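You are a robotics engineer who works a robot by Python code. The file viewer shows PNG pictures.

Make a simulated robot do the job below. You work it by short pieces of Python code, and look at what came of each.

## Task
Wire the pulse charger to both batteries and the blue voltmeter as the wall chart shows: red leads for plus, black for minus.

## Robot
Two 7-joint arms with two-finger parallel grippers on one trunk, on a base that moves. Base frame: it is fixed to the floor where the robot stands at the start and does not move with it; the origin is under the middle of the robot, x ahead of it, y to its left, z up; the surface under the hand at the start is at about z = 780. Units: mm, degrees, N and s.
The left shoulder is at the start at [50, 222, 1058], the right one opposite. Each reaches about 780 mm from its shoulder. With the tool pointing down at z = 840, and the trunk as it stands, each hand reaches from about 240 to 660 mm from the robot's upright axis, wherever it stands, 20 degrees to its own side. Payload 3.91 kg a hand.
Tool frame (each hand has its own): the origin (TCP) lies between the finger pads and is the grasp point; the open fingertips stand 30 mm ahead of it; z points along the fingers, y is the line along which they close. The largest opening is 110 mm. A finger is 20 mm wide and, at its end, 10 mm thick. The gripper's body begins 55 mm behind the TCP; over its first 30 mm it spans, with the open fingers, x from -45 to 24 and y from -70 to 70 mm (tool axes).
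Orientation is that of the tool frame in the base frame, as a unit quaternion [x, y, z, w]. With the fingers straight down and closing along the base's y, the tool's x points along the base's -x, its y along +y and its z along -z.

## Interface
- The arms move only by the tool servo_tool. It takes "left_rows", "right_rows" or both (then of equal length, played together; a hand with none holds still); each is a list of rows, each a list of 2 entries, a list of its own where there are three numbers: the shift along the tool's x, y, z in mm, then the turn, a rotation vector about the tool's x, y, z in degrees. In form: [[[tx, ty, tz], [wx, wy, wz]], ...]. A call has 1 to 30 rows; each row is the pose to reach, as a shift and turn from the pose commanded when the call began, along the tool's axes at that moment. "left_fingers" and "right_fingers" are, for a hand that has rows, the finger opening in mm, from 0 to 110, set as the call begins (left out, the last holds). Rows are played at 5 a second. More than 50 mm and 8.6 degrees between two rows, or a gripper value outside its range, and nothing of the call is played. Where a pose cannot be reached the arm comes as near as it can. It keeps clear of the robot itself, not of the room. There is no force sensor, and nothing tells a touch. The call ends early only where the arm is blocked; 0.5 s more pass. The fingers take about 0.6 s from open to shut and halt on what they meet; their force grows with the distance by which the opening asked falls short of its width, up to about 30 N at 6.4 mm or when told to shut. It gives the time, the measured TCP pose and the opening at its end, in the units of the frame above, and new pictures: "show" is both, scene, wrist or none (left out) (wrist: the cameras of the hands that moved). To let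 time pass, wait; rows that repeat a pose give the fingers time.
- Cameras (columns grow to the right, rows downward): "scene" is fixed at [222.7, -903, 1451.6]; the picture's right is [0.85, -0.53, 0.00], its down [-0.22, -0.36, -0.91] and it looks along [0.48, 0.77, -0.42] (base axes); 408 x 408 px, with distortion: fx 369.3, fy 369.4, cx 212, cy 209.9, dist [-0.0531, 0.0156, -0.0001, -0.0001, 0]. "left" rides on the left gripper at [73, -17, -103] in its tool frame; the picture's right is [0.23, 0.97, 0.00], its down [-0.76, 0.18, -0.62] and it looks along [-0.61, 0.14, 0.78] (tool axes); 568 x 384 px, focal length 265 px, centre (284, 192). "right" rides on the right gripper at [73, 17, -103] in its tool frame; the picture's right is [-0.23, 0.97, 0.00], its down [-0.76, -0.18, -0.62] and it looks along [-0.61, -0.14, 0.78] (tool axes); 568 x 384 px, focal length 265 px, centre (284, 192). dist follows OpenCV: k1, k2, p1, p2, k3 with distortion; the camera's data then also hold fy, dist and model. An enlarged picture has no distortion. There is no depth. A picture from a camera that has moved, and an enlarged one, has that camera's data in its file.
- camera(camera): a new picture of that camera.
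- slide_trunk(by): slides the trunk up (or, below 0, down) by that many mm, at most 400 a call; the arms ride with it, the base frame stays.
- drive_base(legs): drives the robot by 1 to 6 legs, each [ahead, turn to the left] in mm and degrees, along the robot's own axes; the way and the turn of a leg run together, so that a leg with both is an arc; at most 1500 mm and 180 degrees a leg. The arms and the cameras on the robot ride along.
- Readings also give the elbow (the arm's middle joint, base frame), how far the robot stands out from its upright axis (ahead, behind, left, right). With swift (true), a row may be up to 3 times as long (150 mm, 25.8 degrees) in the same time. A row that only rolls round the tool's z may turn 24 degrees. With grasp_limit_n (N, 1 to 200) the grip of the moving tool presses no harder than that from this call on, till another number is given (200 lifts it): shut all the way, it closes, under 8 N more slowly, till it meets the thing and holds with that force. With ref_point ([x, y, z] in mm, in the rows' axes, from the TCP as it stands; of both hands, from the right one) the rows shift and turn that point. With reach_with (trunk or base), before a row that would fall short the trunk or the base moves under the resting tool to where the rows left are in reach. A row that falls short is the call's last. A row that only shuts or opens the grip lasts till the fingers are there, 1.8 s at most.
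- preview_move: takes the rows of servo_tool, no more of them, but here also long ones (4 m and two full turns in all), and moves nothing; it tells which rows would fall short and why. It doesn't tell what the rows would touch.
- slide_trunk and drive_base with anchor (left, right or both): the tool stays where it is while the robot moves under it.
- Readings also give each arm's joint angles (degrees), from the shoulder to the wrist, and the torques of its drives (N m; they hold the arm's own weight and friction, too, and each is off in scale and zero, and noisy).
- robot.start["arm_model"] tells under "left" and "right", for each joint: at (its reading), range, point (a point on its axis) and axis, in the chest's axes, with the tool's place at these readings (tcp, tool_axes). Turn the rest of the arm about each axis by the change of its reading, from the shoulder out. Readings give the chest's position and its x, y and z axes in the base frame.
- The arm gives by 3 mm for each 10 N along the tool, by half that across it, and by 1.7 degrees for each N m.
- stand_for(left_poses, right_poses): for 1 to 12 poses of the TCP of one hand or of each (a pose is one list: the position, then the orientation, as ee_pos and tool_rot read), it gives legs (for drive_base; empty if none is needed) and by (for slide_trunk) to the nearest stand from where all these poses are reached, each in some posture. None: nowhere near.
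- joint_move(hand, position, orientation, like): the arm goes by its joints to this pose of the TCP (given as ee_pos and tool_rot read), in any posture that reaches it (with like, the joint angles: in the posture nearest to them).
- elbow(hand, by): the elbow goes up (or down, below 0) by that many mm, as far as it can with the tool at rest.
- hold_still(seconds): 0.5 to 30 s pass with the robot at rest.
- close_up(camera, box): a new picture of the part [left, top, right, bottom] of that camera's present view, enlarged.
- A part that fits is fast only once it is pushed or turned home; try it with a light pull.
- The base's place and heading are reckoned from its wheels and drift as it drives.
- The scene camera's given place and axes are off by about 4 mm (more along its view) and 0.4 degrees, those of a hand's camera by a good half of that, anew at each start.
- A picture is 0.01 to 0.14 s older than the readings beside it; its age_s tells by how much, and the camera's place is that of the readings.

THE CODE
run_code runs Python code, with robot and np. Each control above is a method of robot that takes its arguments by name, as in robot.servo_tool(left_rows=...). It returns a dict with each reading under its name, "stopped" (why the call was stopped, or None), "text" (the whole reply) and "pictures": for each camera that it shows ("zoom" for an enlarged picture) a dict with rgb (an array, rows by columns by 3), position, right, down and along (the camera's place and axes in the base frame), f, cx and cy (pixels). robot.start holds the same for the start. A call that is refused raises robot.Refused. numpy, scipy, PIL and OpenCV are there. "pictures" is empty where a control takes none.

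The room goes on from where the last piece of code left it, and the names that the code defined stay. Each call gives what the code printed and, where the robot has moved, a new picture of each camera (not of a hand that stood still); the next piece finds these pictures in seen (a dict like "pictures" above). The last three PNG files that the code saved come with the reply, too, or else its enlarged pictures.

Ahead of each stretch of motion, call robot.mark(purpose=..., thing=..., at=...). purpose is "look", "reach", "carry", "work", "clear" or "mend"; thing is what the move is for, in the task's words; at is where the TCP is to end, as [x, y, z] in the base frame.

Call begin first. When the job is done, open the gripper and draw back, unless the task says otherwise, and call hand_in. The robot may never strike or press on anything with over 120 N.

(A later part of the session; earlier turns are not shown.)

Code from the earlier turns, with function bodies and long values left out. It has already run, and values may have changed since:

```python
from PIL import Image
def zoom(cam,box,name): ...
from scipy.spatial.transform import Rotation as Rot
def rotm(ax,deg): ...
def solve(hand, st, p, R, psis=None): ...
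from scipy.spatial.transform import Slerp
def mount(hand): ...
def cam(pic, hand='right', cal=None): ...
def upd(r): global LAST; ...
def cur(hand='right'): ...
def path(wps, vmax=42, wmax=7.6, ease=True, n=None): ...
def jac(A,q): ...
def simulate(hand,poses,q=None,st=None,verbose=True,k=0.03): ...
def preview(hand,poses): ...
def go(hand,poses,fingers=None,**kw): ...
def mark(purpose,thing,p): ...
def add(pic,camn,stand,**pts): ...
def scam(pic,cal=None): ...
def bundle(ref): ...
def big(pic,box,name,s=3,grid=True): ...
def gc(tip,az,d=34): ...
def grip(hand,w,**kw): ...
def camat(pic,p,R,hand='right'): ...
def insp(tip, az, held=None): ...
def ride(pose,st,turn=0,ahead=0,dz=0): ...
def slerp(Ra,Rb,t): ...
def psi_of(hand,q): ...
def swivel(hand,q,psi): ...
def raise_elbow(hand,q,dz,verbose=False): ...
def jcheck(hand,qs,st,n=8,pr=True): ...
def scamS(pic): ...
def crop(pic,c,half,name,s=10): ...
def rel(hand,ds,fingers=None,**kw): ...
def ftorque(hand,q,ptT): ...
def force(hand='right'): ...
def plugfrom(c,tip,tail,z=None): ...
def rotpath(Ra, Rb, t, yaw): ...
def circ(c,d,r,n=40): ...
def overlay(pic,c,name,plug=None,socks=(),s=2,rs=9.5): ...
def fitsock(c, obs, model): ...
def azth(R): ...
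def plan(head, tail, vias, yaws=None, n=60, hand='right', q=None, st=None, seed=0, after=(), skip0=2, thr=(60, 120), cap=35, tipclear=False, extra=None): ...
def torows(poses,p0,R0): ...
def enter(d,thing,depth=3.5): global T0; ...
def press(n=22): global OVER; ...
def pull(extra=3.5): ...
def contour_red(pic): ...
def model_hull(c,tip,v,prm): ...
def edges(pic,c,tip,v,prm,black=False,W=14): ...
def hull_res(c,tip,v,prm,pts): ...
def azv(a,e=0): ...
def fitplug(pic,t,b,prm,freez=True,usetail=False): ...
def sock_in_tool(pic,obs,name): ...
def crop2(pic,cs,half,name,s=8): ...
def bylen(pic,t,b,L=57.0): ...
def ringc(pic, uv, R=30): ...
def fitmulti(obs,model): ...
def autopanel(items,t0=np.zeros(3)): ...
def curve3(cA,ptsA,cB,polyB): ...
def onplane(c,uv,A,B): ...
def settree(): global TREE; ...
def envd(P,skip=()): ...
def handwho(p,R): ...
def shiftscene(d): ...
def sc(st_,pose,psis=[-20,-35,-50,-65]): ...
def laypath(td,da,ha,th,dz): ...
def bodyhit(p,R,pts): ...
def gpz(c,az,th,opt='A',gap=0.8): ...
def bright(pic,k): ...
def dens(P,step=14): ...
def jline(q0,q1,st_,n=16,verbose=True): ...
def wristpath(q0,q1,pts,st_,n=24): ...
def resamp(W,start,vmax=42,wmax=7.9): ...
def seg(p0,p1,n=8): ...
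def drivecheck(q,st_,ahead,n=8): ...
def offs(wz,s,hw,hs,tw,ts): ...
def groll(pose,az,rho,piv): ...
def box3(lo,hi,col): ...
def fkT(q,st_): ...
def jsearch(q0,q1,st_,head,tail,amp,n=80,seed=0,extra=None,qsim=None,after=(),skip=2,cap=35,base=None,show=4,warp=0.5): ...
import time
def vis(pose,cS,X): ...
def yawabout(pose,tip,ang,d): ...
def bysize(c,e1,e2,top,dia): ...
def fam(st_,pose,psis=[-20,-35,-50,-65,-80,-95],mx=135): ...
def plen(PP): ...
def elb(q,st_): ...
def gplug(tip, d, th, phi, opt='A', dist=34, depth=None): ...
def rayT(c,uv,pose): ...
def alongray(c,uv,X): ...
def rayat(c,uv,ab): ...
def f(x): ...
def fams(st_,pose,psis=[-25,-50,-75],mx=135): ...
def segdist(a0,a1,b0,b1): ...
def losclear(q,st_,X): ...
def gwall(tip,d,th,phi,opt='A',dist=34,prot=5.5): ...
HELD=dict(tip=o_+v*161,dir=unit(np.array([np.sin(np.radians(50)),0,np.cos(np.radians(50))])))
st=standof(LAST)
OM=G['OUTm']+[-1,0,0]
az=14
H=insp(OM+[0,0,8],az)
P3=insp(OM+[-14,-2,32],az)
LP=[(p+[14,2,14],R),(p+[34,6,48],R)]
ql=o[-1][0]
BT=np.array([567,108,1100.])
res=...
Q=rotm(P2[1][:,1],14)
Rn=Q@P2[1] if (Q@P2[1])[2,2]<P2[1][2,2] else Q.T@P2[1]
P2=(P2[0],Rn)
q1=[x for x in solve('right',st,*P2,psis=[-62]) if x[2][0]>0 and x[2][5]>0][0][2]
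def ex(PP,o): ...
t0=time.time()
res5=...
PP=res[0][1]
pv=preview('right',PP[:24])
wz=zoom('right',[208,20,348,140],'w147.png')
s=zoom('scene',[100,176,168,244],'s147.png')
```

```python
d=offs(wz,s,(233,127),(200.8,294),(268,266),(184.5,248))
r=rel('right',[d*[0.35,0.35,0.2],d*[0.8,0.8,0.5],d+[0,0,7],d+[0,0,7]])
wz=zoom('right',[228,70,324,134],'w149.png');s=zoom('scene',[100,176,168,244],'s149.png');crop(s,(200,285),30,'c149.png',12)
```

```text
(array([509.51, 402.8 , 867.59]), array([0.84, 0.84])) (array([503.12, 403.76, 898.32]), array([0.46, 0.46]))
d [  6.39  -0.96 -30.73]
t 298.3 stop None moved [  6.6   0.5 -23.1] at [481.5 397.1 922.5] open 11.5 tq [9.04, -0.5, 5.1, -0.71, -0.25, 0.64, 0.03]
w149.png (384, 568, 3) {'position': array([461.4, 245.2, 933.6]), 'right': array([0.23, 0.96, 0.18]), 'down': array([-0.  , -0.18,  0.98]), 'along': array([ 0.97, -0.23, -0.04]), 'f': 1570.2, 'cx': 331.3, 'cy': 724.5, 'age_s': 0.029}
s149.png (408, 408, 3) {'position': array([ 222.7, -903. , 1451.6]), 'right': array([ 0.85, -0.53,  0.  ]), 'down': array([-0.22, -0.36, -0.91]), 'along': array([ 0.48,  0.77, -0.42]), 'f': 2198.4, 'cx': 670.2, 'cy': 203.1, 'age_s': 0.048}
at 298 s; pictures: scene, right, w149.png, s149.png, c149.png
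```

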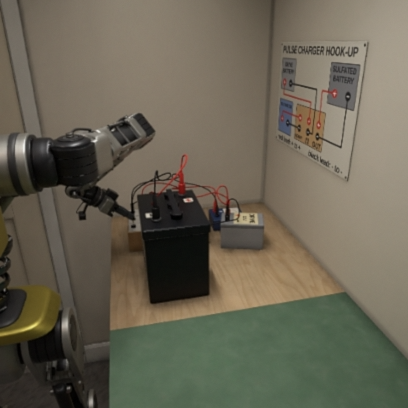

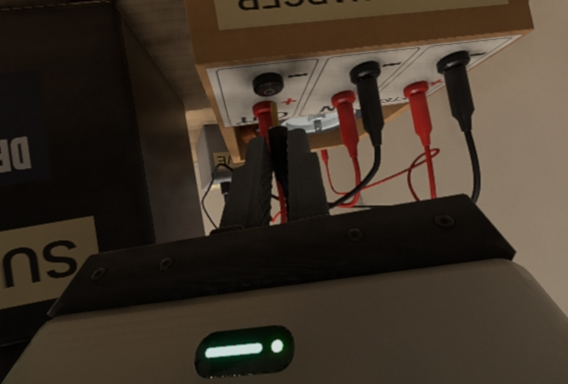

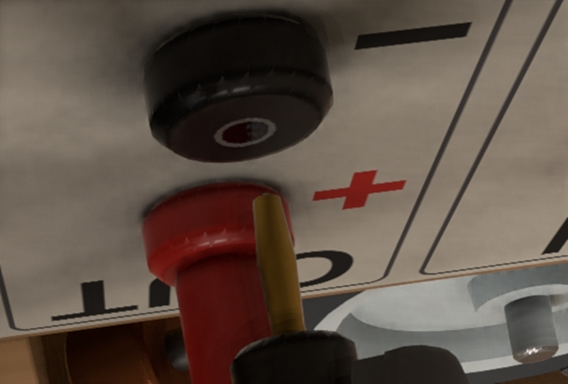

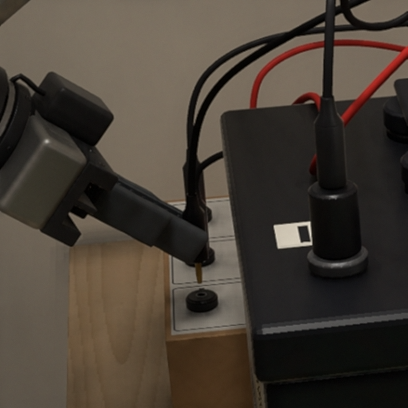

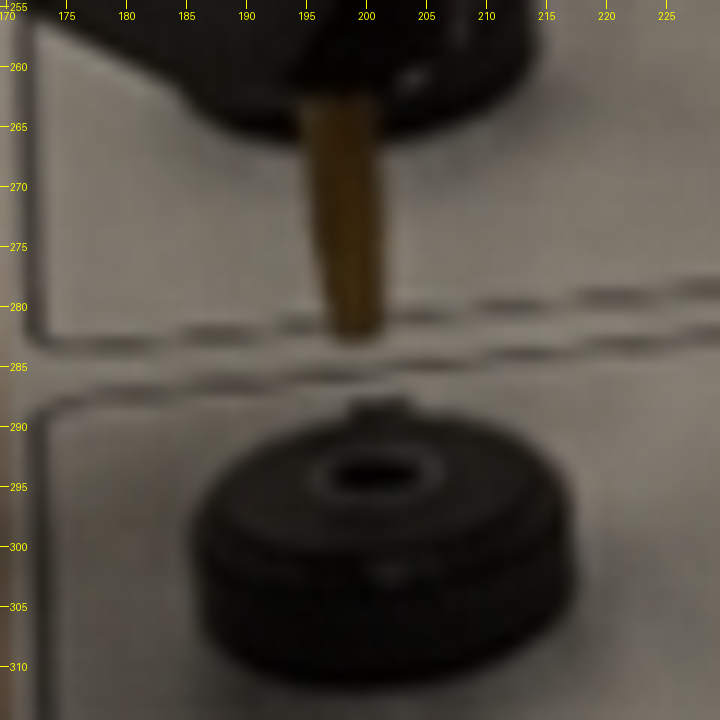

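```python
d=offs(wz,s,(245,131.5),(200.8,294),(266.5,197),(199.3,282.5))
if np.abs(d[:2]).max()<3 and -10<d[2]<-4:
    r=enter(d,'black plug into charger OUT minus')
    wz=zoom('right',[228,70,324,134],'w150.png')
```

```text
(array([509.71, 402.3 , 868.19]), array([0.48, 0.48])) (array([509.54, 403.25, 875.3 ]), array([0.48, 0.48]))
d [ 0.17 -0.95 -7.12]
t 299.2 stop None moved [ -0.1  -2.6 -12. ] at [481.4 394.5 910.5] open 11.5 tq [8.95, -0.74, 5.31, -0.57, -0.18, 0.37, -0.02]
F 0.3
w150.png (384, 568, 3) {'position': array([460.7, 245.7, 922.1]), 'right': array([0.24, 0.96, 0.18]), 'down': array([-0.  , -0.18,  0.98]), 'along': array([ 0.97, -0.23, -0.04]), 'f': 1570.2, 'cx': 331.3, 'cy': 724.5, 'age_s': 0.031}
at 299 s; pictures: scene, right, w150.png
```

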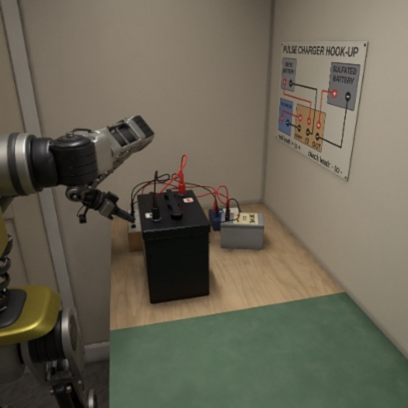

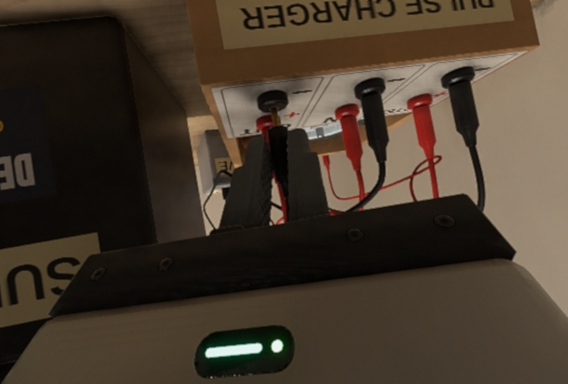

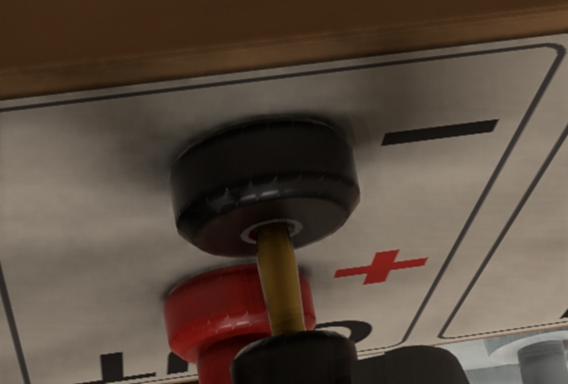

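```python
r=press(21.5)
r=pull(3)
wz=zoom('right',[228,90,324,154],'w151.png')
```

```text
t 300.1 stop None moved [  0.2   0.7 -11.3] at [481.6 395.2 899.2] open 11.5 tq [3.44, -1.59, 3.07, 0.15, 0.42, -2.46, 0.17]
F 14.5 over 10.200000000000045
t 300.8 stop None moved [0.6 0.  0.9] at [482.2 395.2 900.1] open 11.5 tq [11.13, 0.68, 5.97, -1.03, -0.49, 2.0, -0.06]
F -5.6
w151.png (384, 568, 3) {'position': array([463.4, 244.3, 912.5]), 'right': array([0.24, 0.96, 0.18]), 'down': array([ 0.01, -0.18,  0.98]), 'along': array([ 0.97, -0.23, -0.05]), 'f': 1570.2, 'cx': 331.3, 'cy': 606.2, 'age_s': 0.05}
at 301 s; pictures: scene, right, w151.png
```

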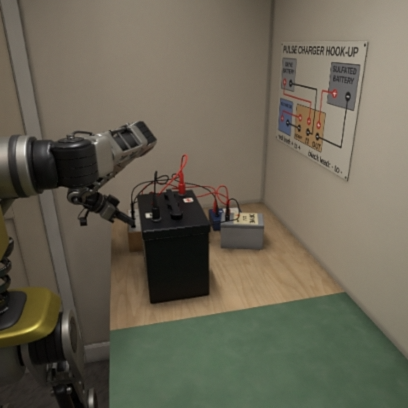

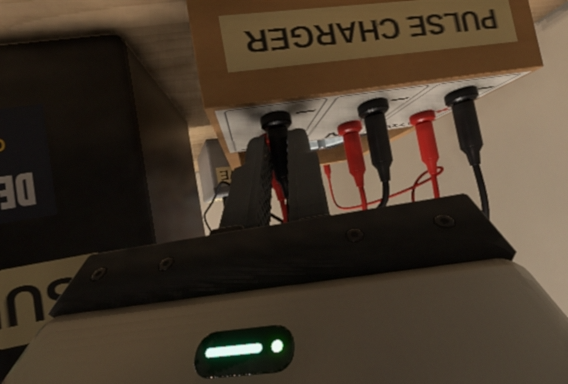

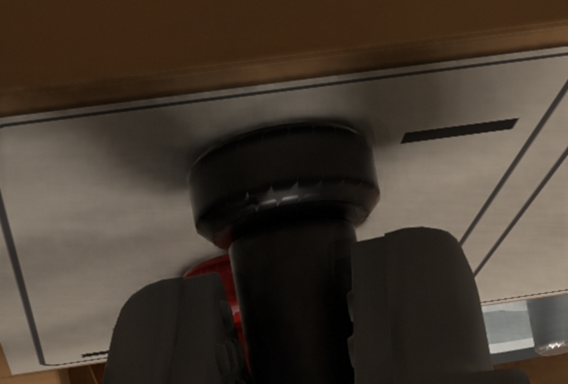

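```python
p,R=cur();Q=rotm(R[:,1],10);Rn=Q@R if (Q@R)[2,2]<R[2,2] else Q.T@R
RET=path([(p,R),(p-R[:,2]*30+[0,0,2],R),(p-R[:,2]*85+[-25,0,0],Slerp([0,1],Rot.from_matrix([R,Rn]))(0.5).as_matrix()),(np.array([365,385,975.]),Rn)],vmax=34);o=simulate('right',RET);pv=preview('right',RET);print(pv)
if 'every row' in pv:
    mark('clear','black plug in charger OUT minus',RET[-1][0]);r=grip('right',36);r=go('right',RET[:2]);r=go('right',RET[2:],fingers=70)
    wz=zoom('right',[170,60,470,260],'w152.png')
    s=zoom('scene',[115,145,275,275],'s152.png')
```

```text
0 [471. 392. 912.] [  89.   32. -127.   98. -123.   96.  -28.] err 0 0 arm 71 hand 59 lim 19 [ 538.  255. 1211.]
1 [449. 387. 929.] [  90.   30. -124.  100. -121.   99.  -27.] err 0 0 arm 78 hand 77 lim 16 [ 531.  259. 1217.]
2 [424. 382. 941.] [  91.   29. -122.  102. -117.  101.  -25.] err 0 0 arm 85 hand 95 lim 14 [ 522.  263. 1222.]
3 [399. 380. 953.] [  92.   26. -120.  102. -114.  102.  -24.] err 0 0 arm 93 hand 118 lim 13 [ 510.  269. 1228.]
4 [375. 382. 968.] [  94.   25. -117.  102. -110.  101.  -25.] err 0 0 arm 99 hand 141 lim 14 [ 502.  272. 1236.]
5 [365. 385. 975.] [  95.   24. -116.  101. -108.  101.  -26.] err 0 0 arm 102 hand 151 lim 14 [ 498.  273. 1241.]
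every row is in reach
open 35.8 [483.32 395.74 903.2 ] None
t 302.3 stop None at [447.5 387.5 928.8] err [-1.7  0.1  0. ] 0.2 open 35.8 q [90.4, 30.0, -124.8, 100.0, -120.4, 98.6, -26.2] elb [ 532.  258. 1217.] chest z 1228.1
t 303.6 stop None at [366.7 385.  974.7] err [ 1.7 -0.  -0.3] 0.1 open 69.6 q [93.3, 24.7, -114.4, 101.2, -109.1, 102.0, -25.9] elb [ 504.  272. 1240.] chest z 1228.1
w152.png (384, 568, 3) {'position': array([ 351.5,  271.6, 1009.5]), 'right': array([0.26, 0.95, 0.15]), 'down': array([ 0.18, -0.2 ,  0.96]), 'along': array([ 0.95, -0.23, -0.22]), 'f': 502.5, 'cx': 215.8, 'cy': 252.6, 'age_s': 0.038}
s152.png (408, 408, 3) {'position': array([ 222.7, -903. , 1451.6]), 'right': array([ 0.85, -0.53,  0.  ]), 'down': array([-0.22, -0.36, -0.91]), 'along': array([ 0.48,  0.77, -0.42]), 'f': 937.2, 'cx': 247.4, 'cy': 203.6, 'age_s': 0.023}
at 304 s; pictures: scene, right, w152.png, s152.png
```

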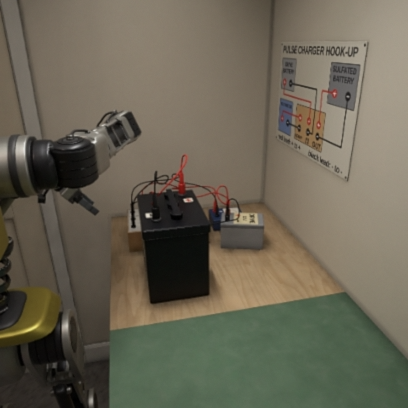

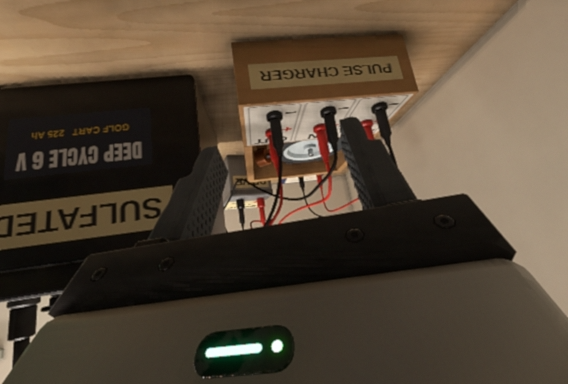

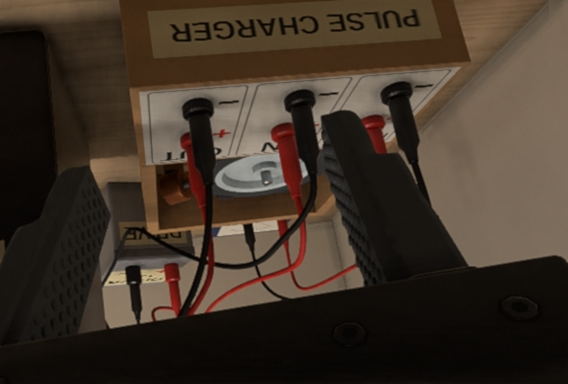

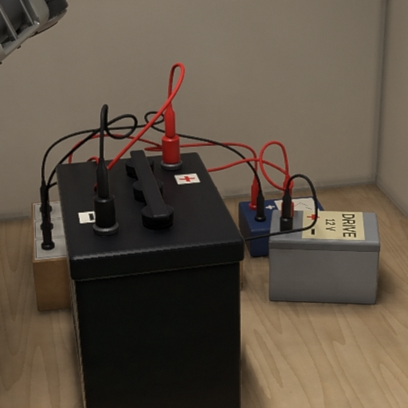

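```python
def br(p,g=0.7): return Image.fromarray(np.clip(p['rgb'].astype(float)**g*255**(1-g),0,255).astype(np.uint8))
def cu(cam_,box): return robot.close_up(camera=cam_,box=box)['pictures']['zoom']
A=[cu('scene',b) for b in ([118,168,196,246],[196,176,264,244],[275,40,375,185])]
im=Image.new('RGB',(1224*1,408));[im.paste(br(a),(408*i,0)) for i,a in enumerate(A)];im.resize((1836,612),Image.BICUBIC).save('f1.png')
B=cu('right',[255,90,405,190]);br(B).rotate(180).resize((1136,768),Image.BICUBIC).save('f2.png')
C=cu('left',[0,60,120,180]);br(C).resize((1136,768),Image.BICUBIC).save('f3.png')
```

```text
at 304 s; pictures: f1.png, f2.png, f3.png
```

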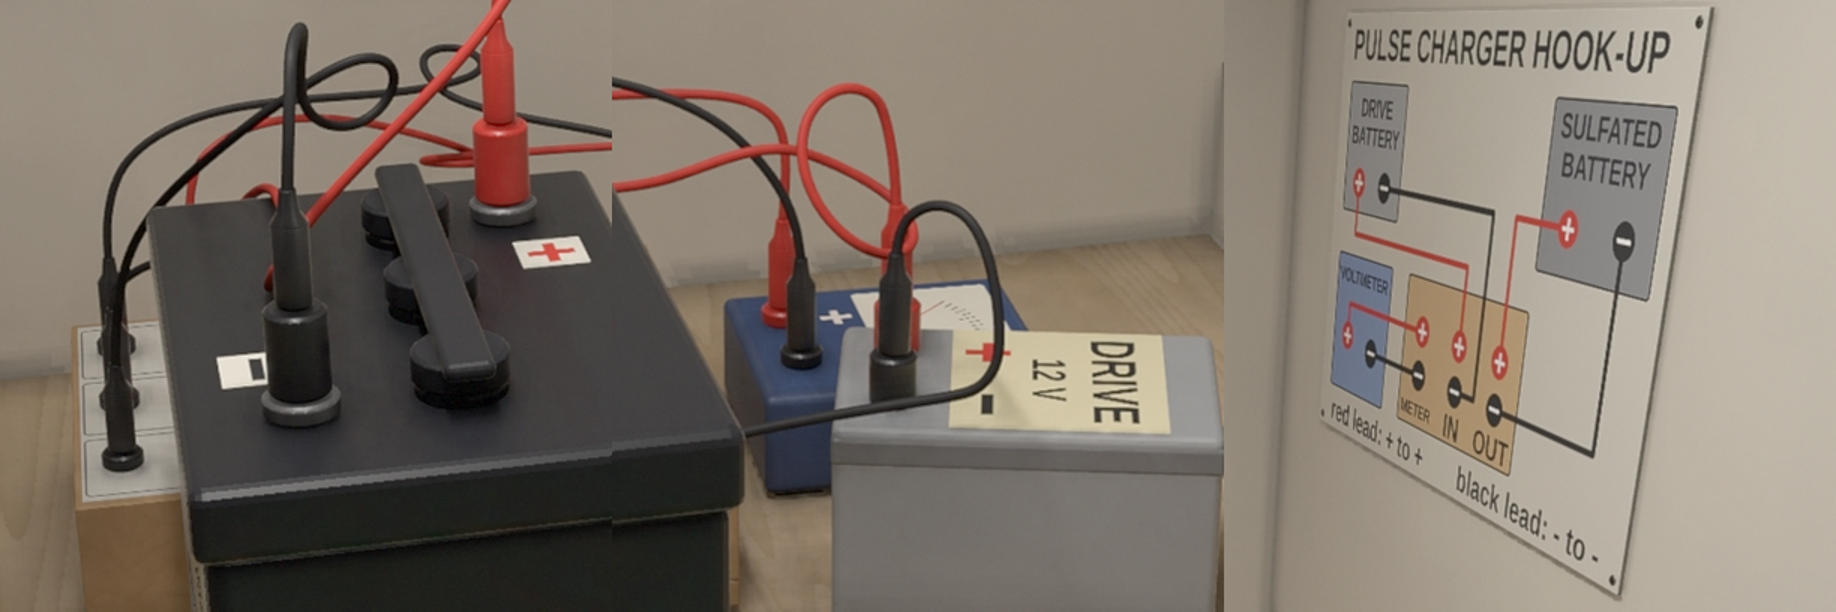

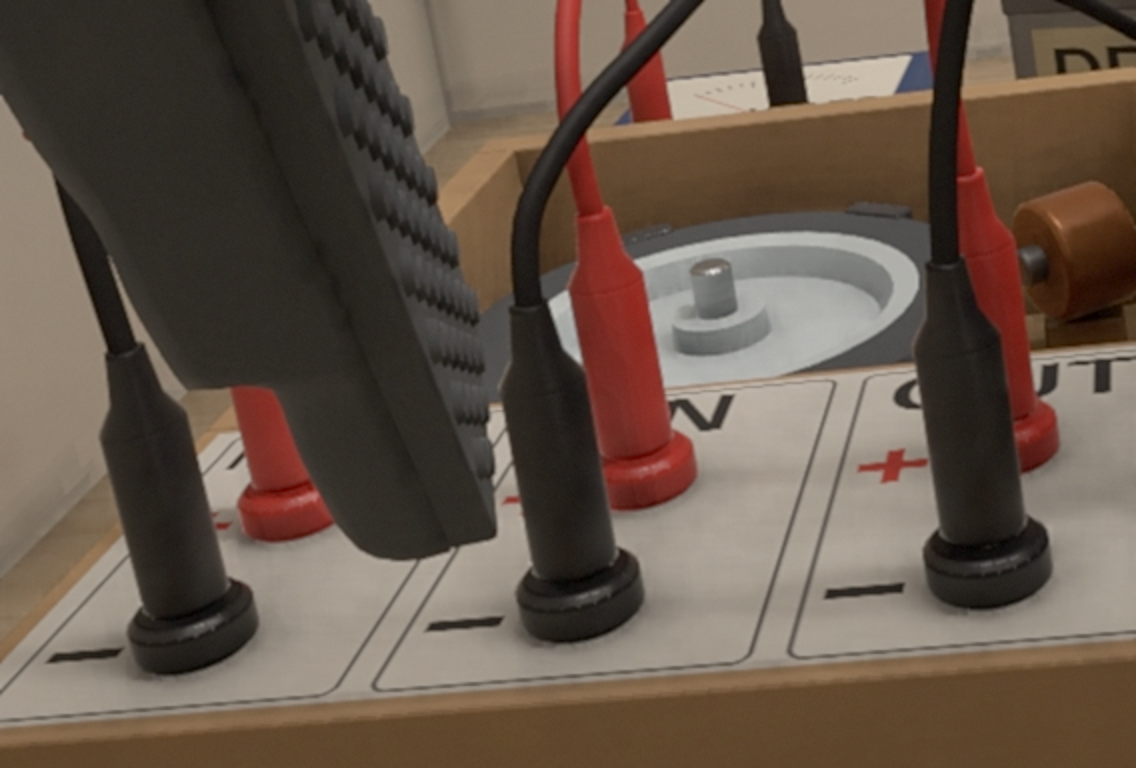

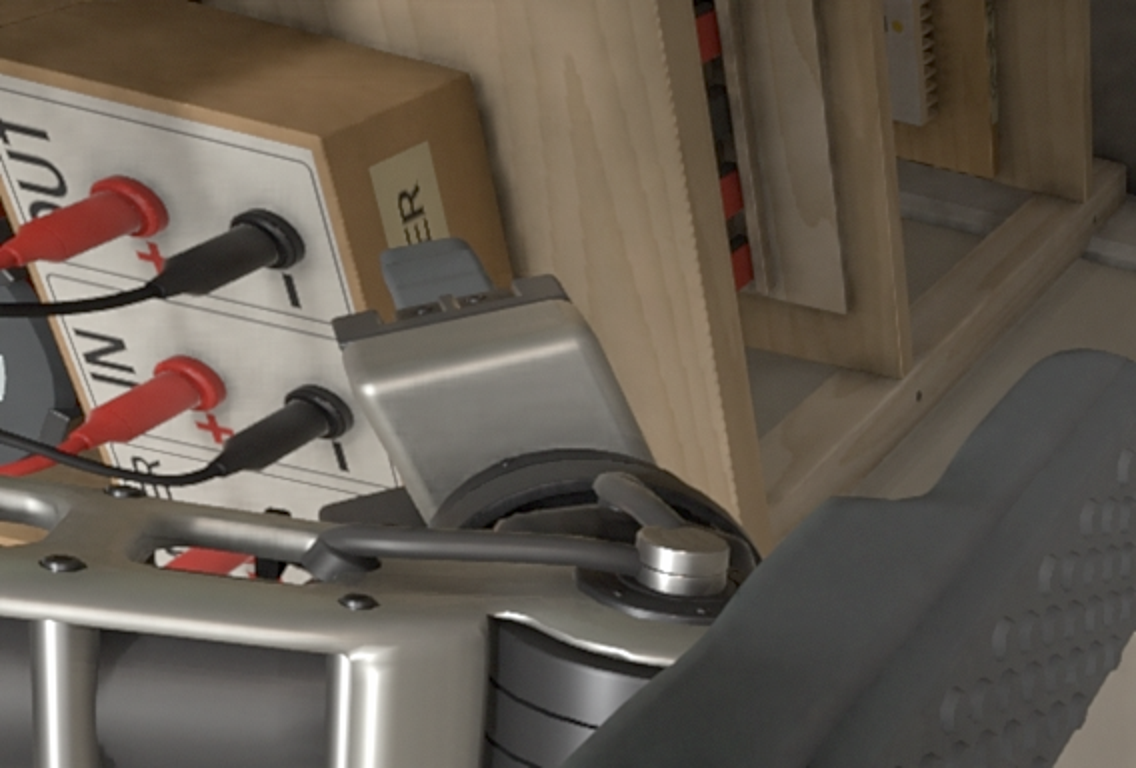

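Request:
hand_in()

```text
Handed in.
```

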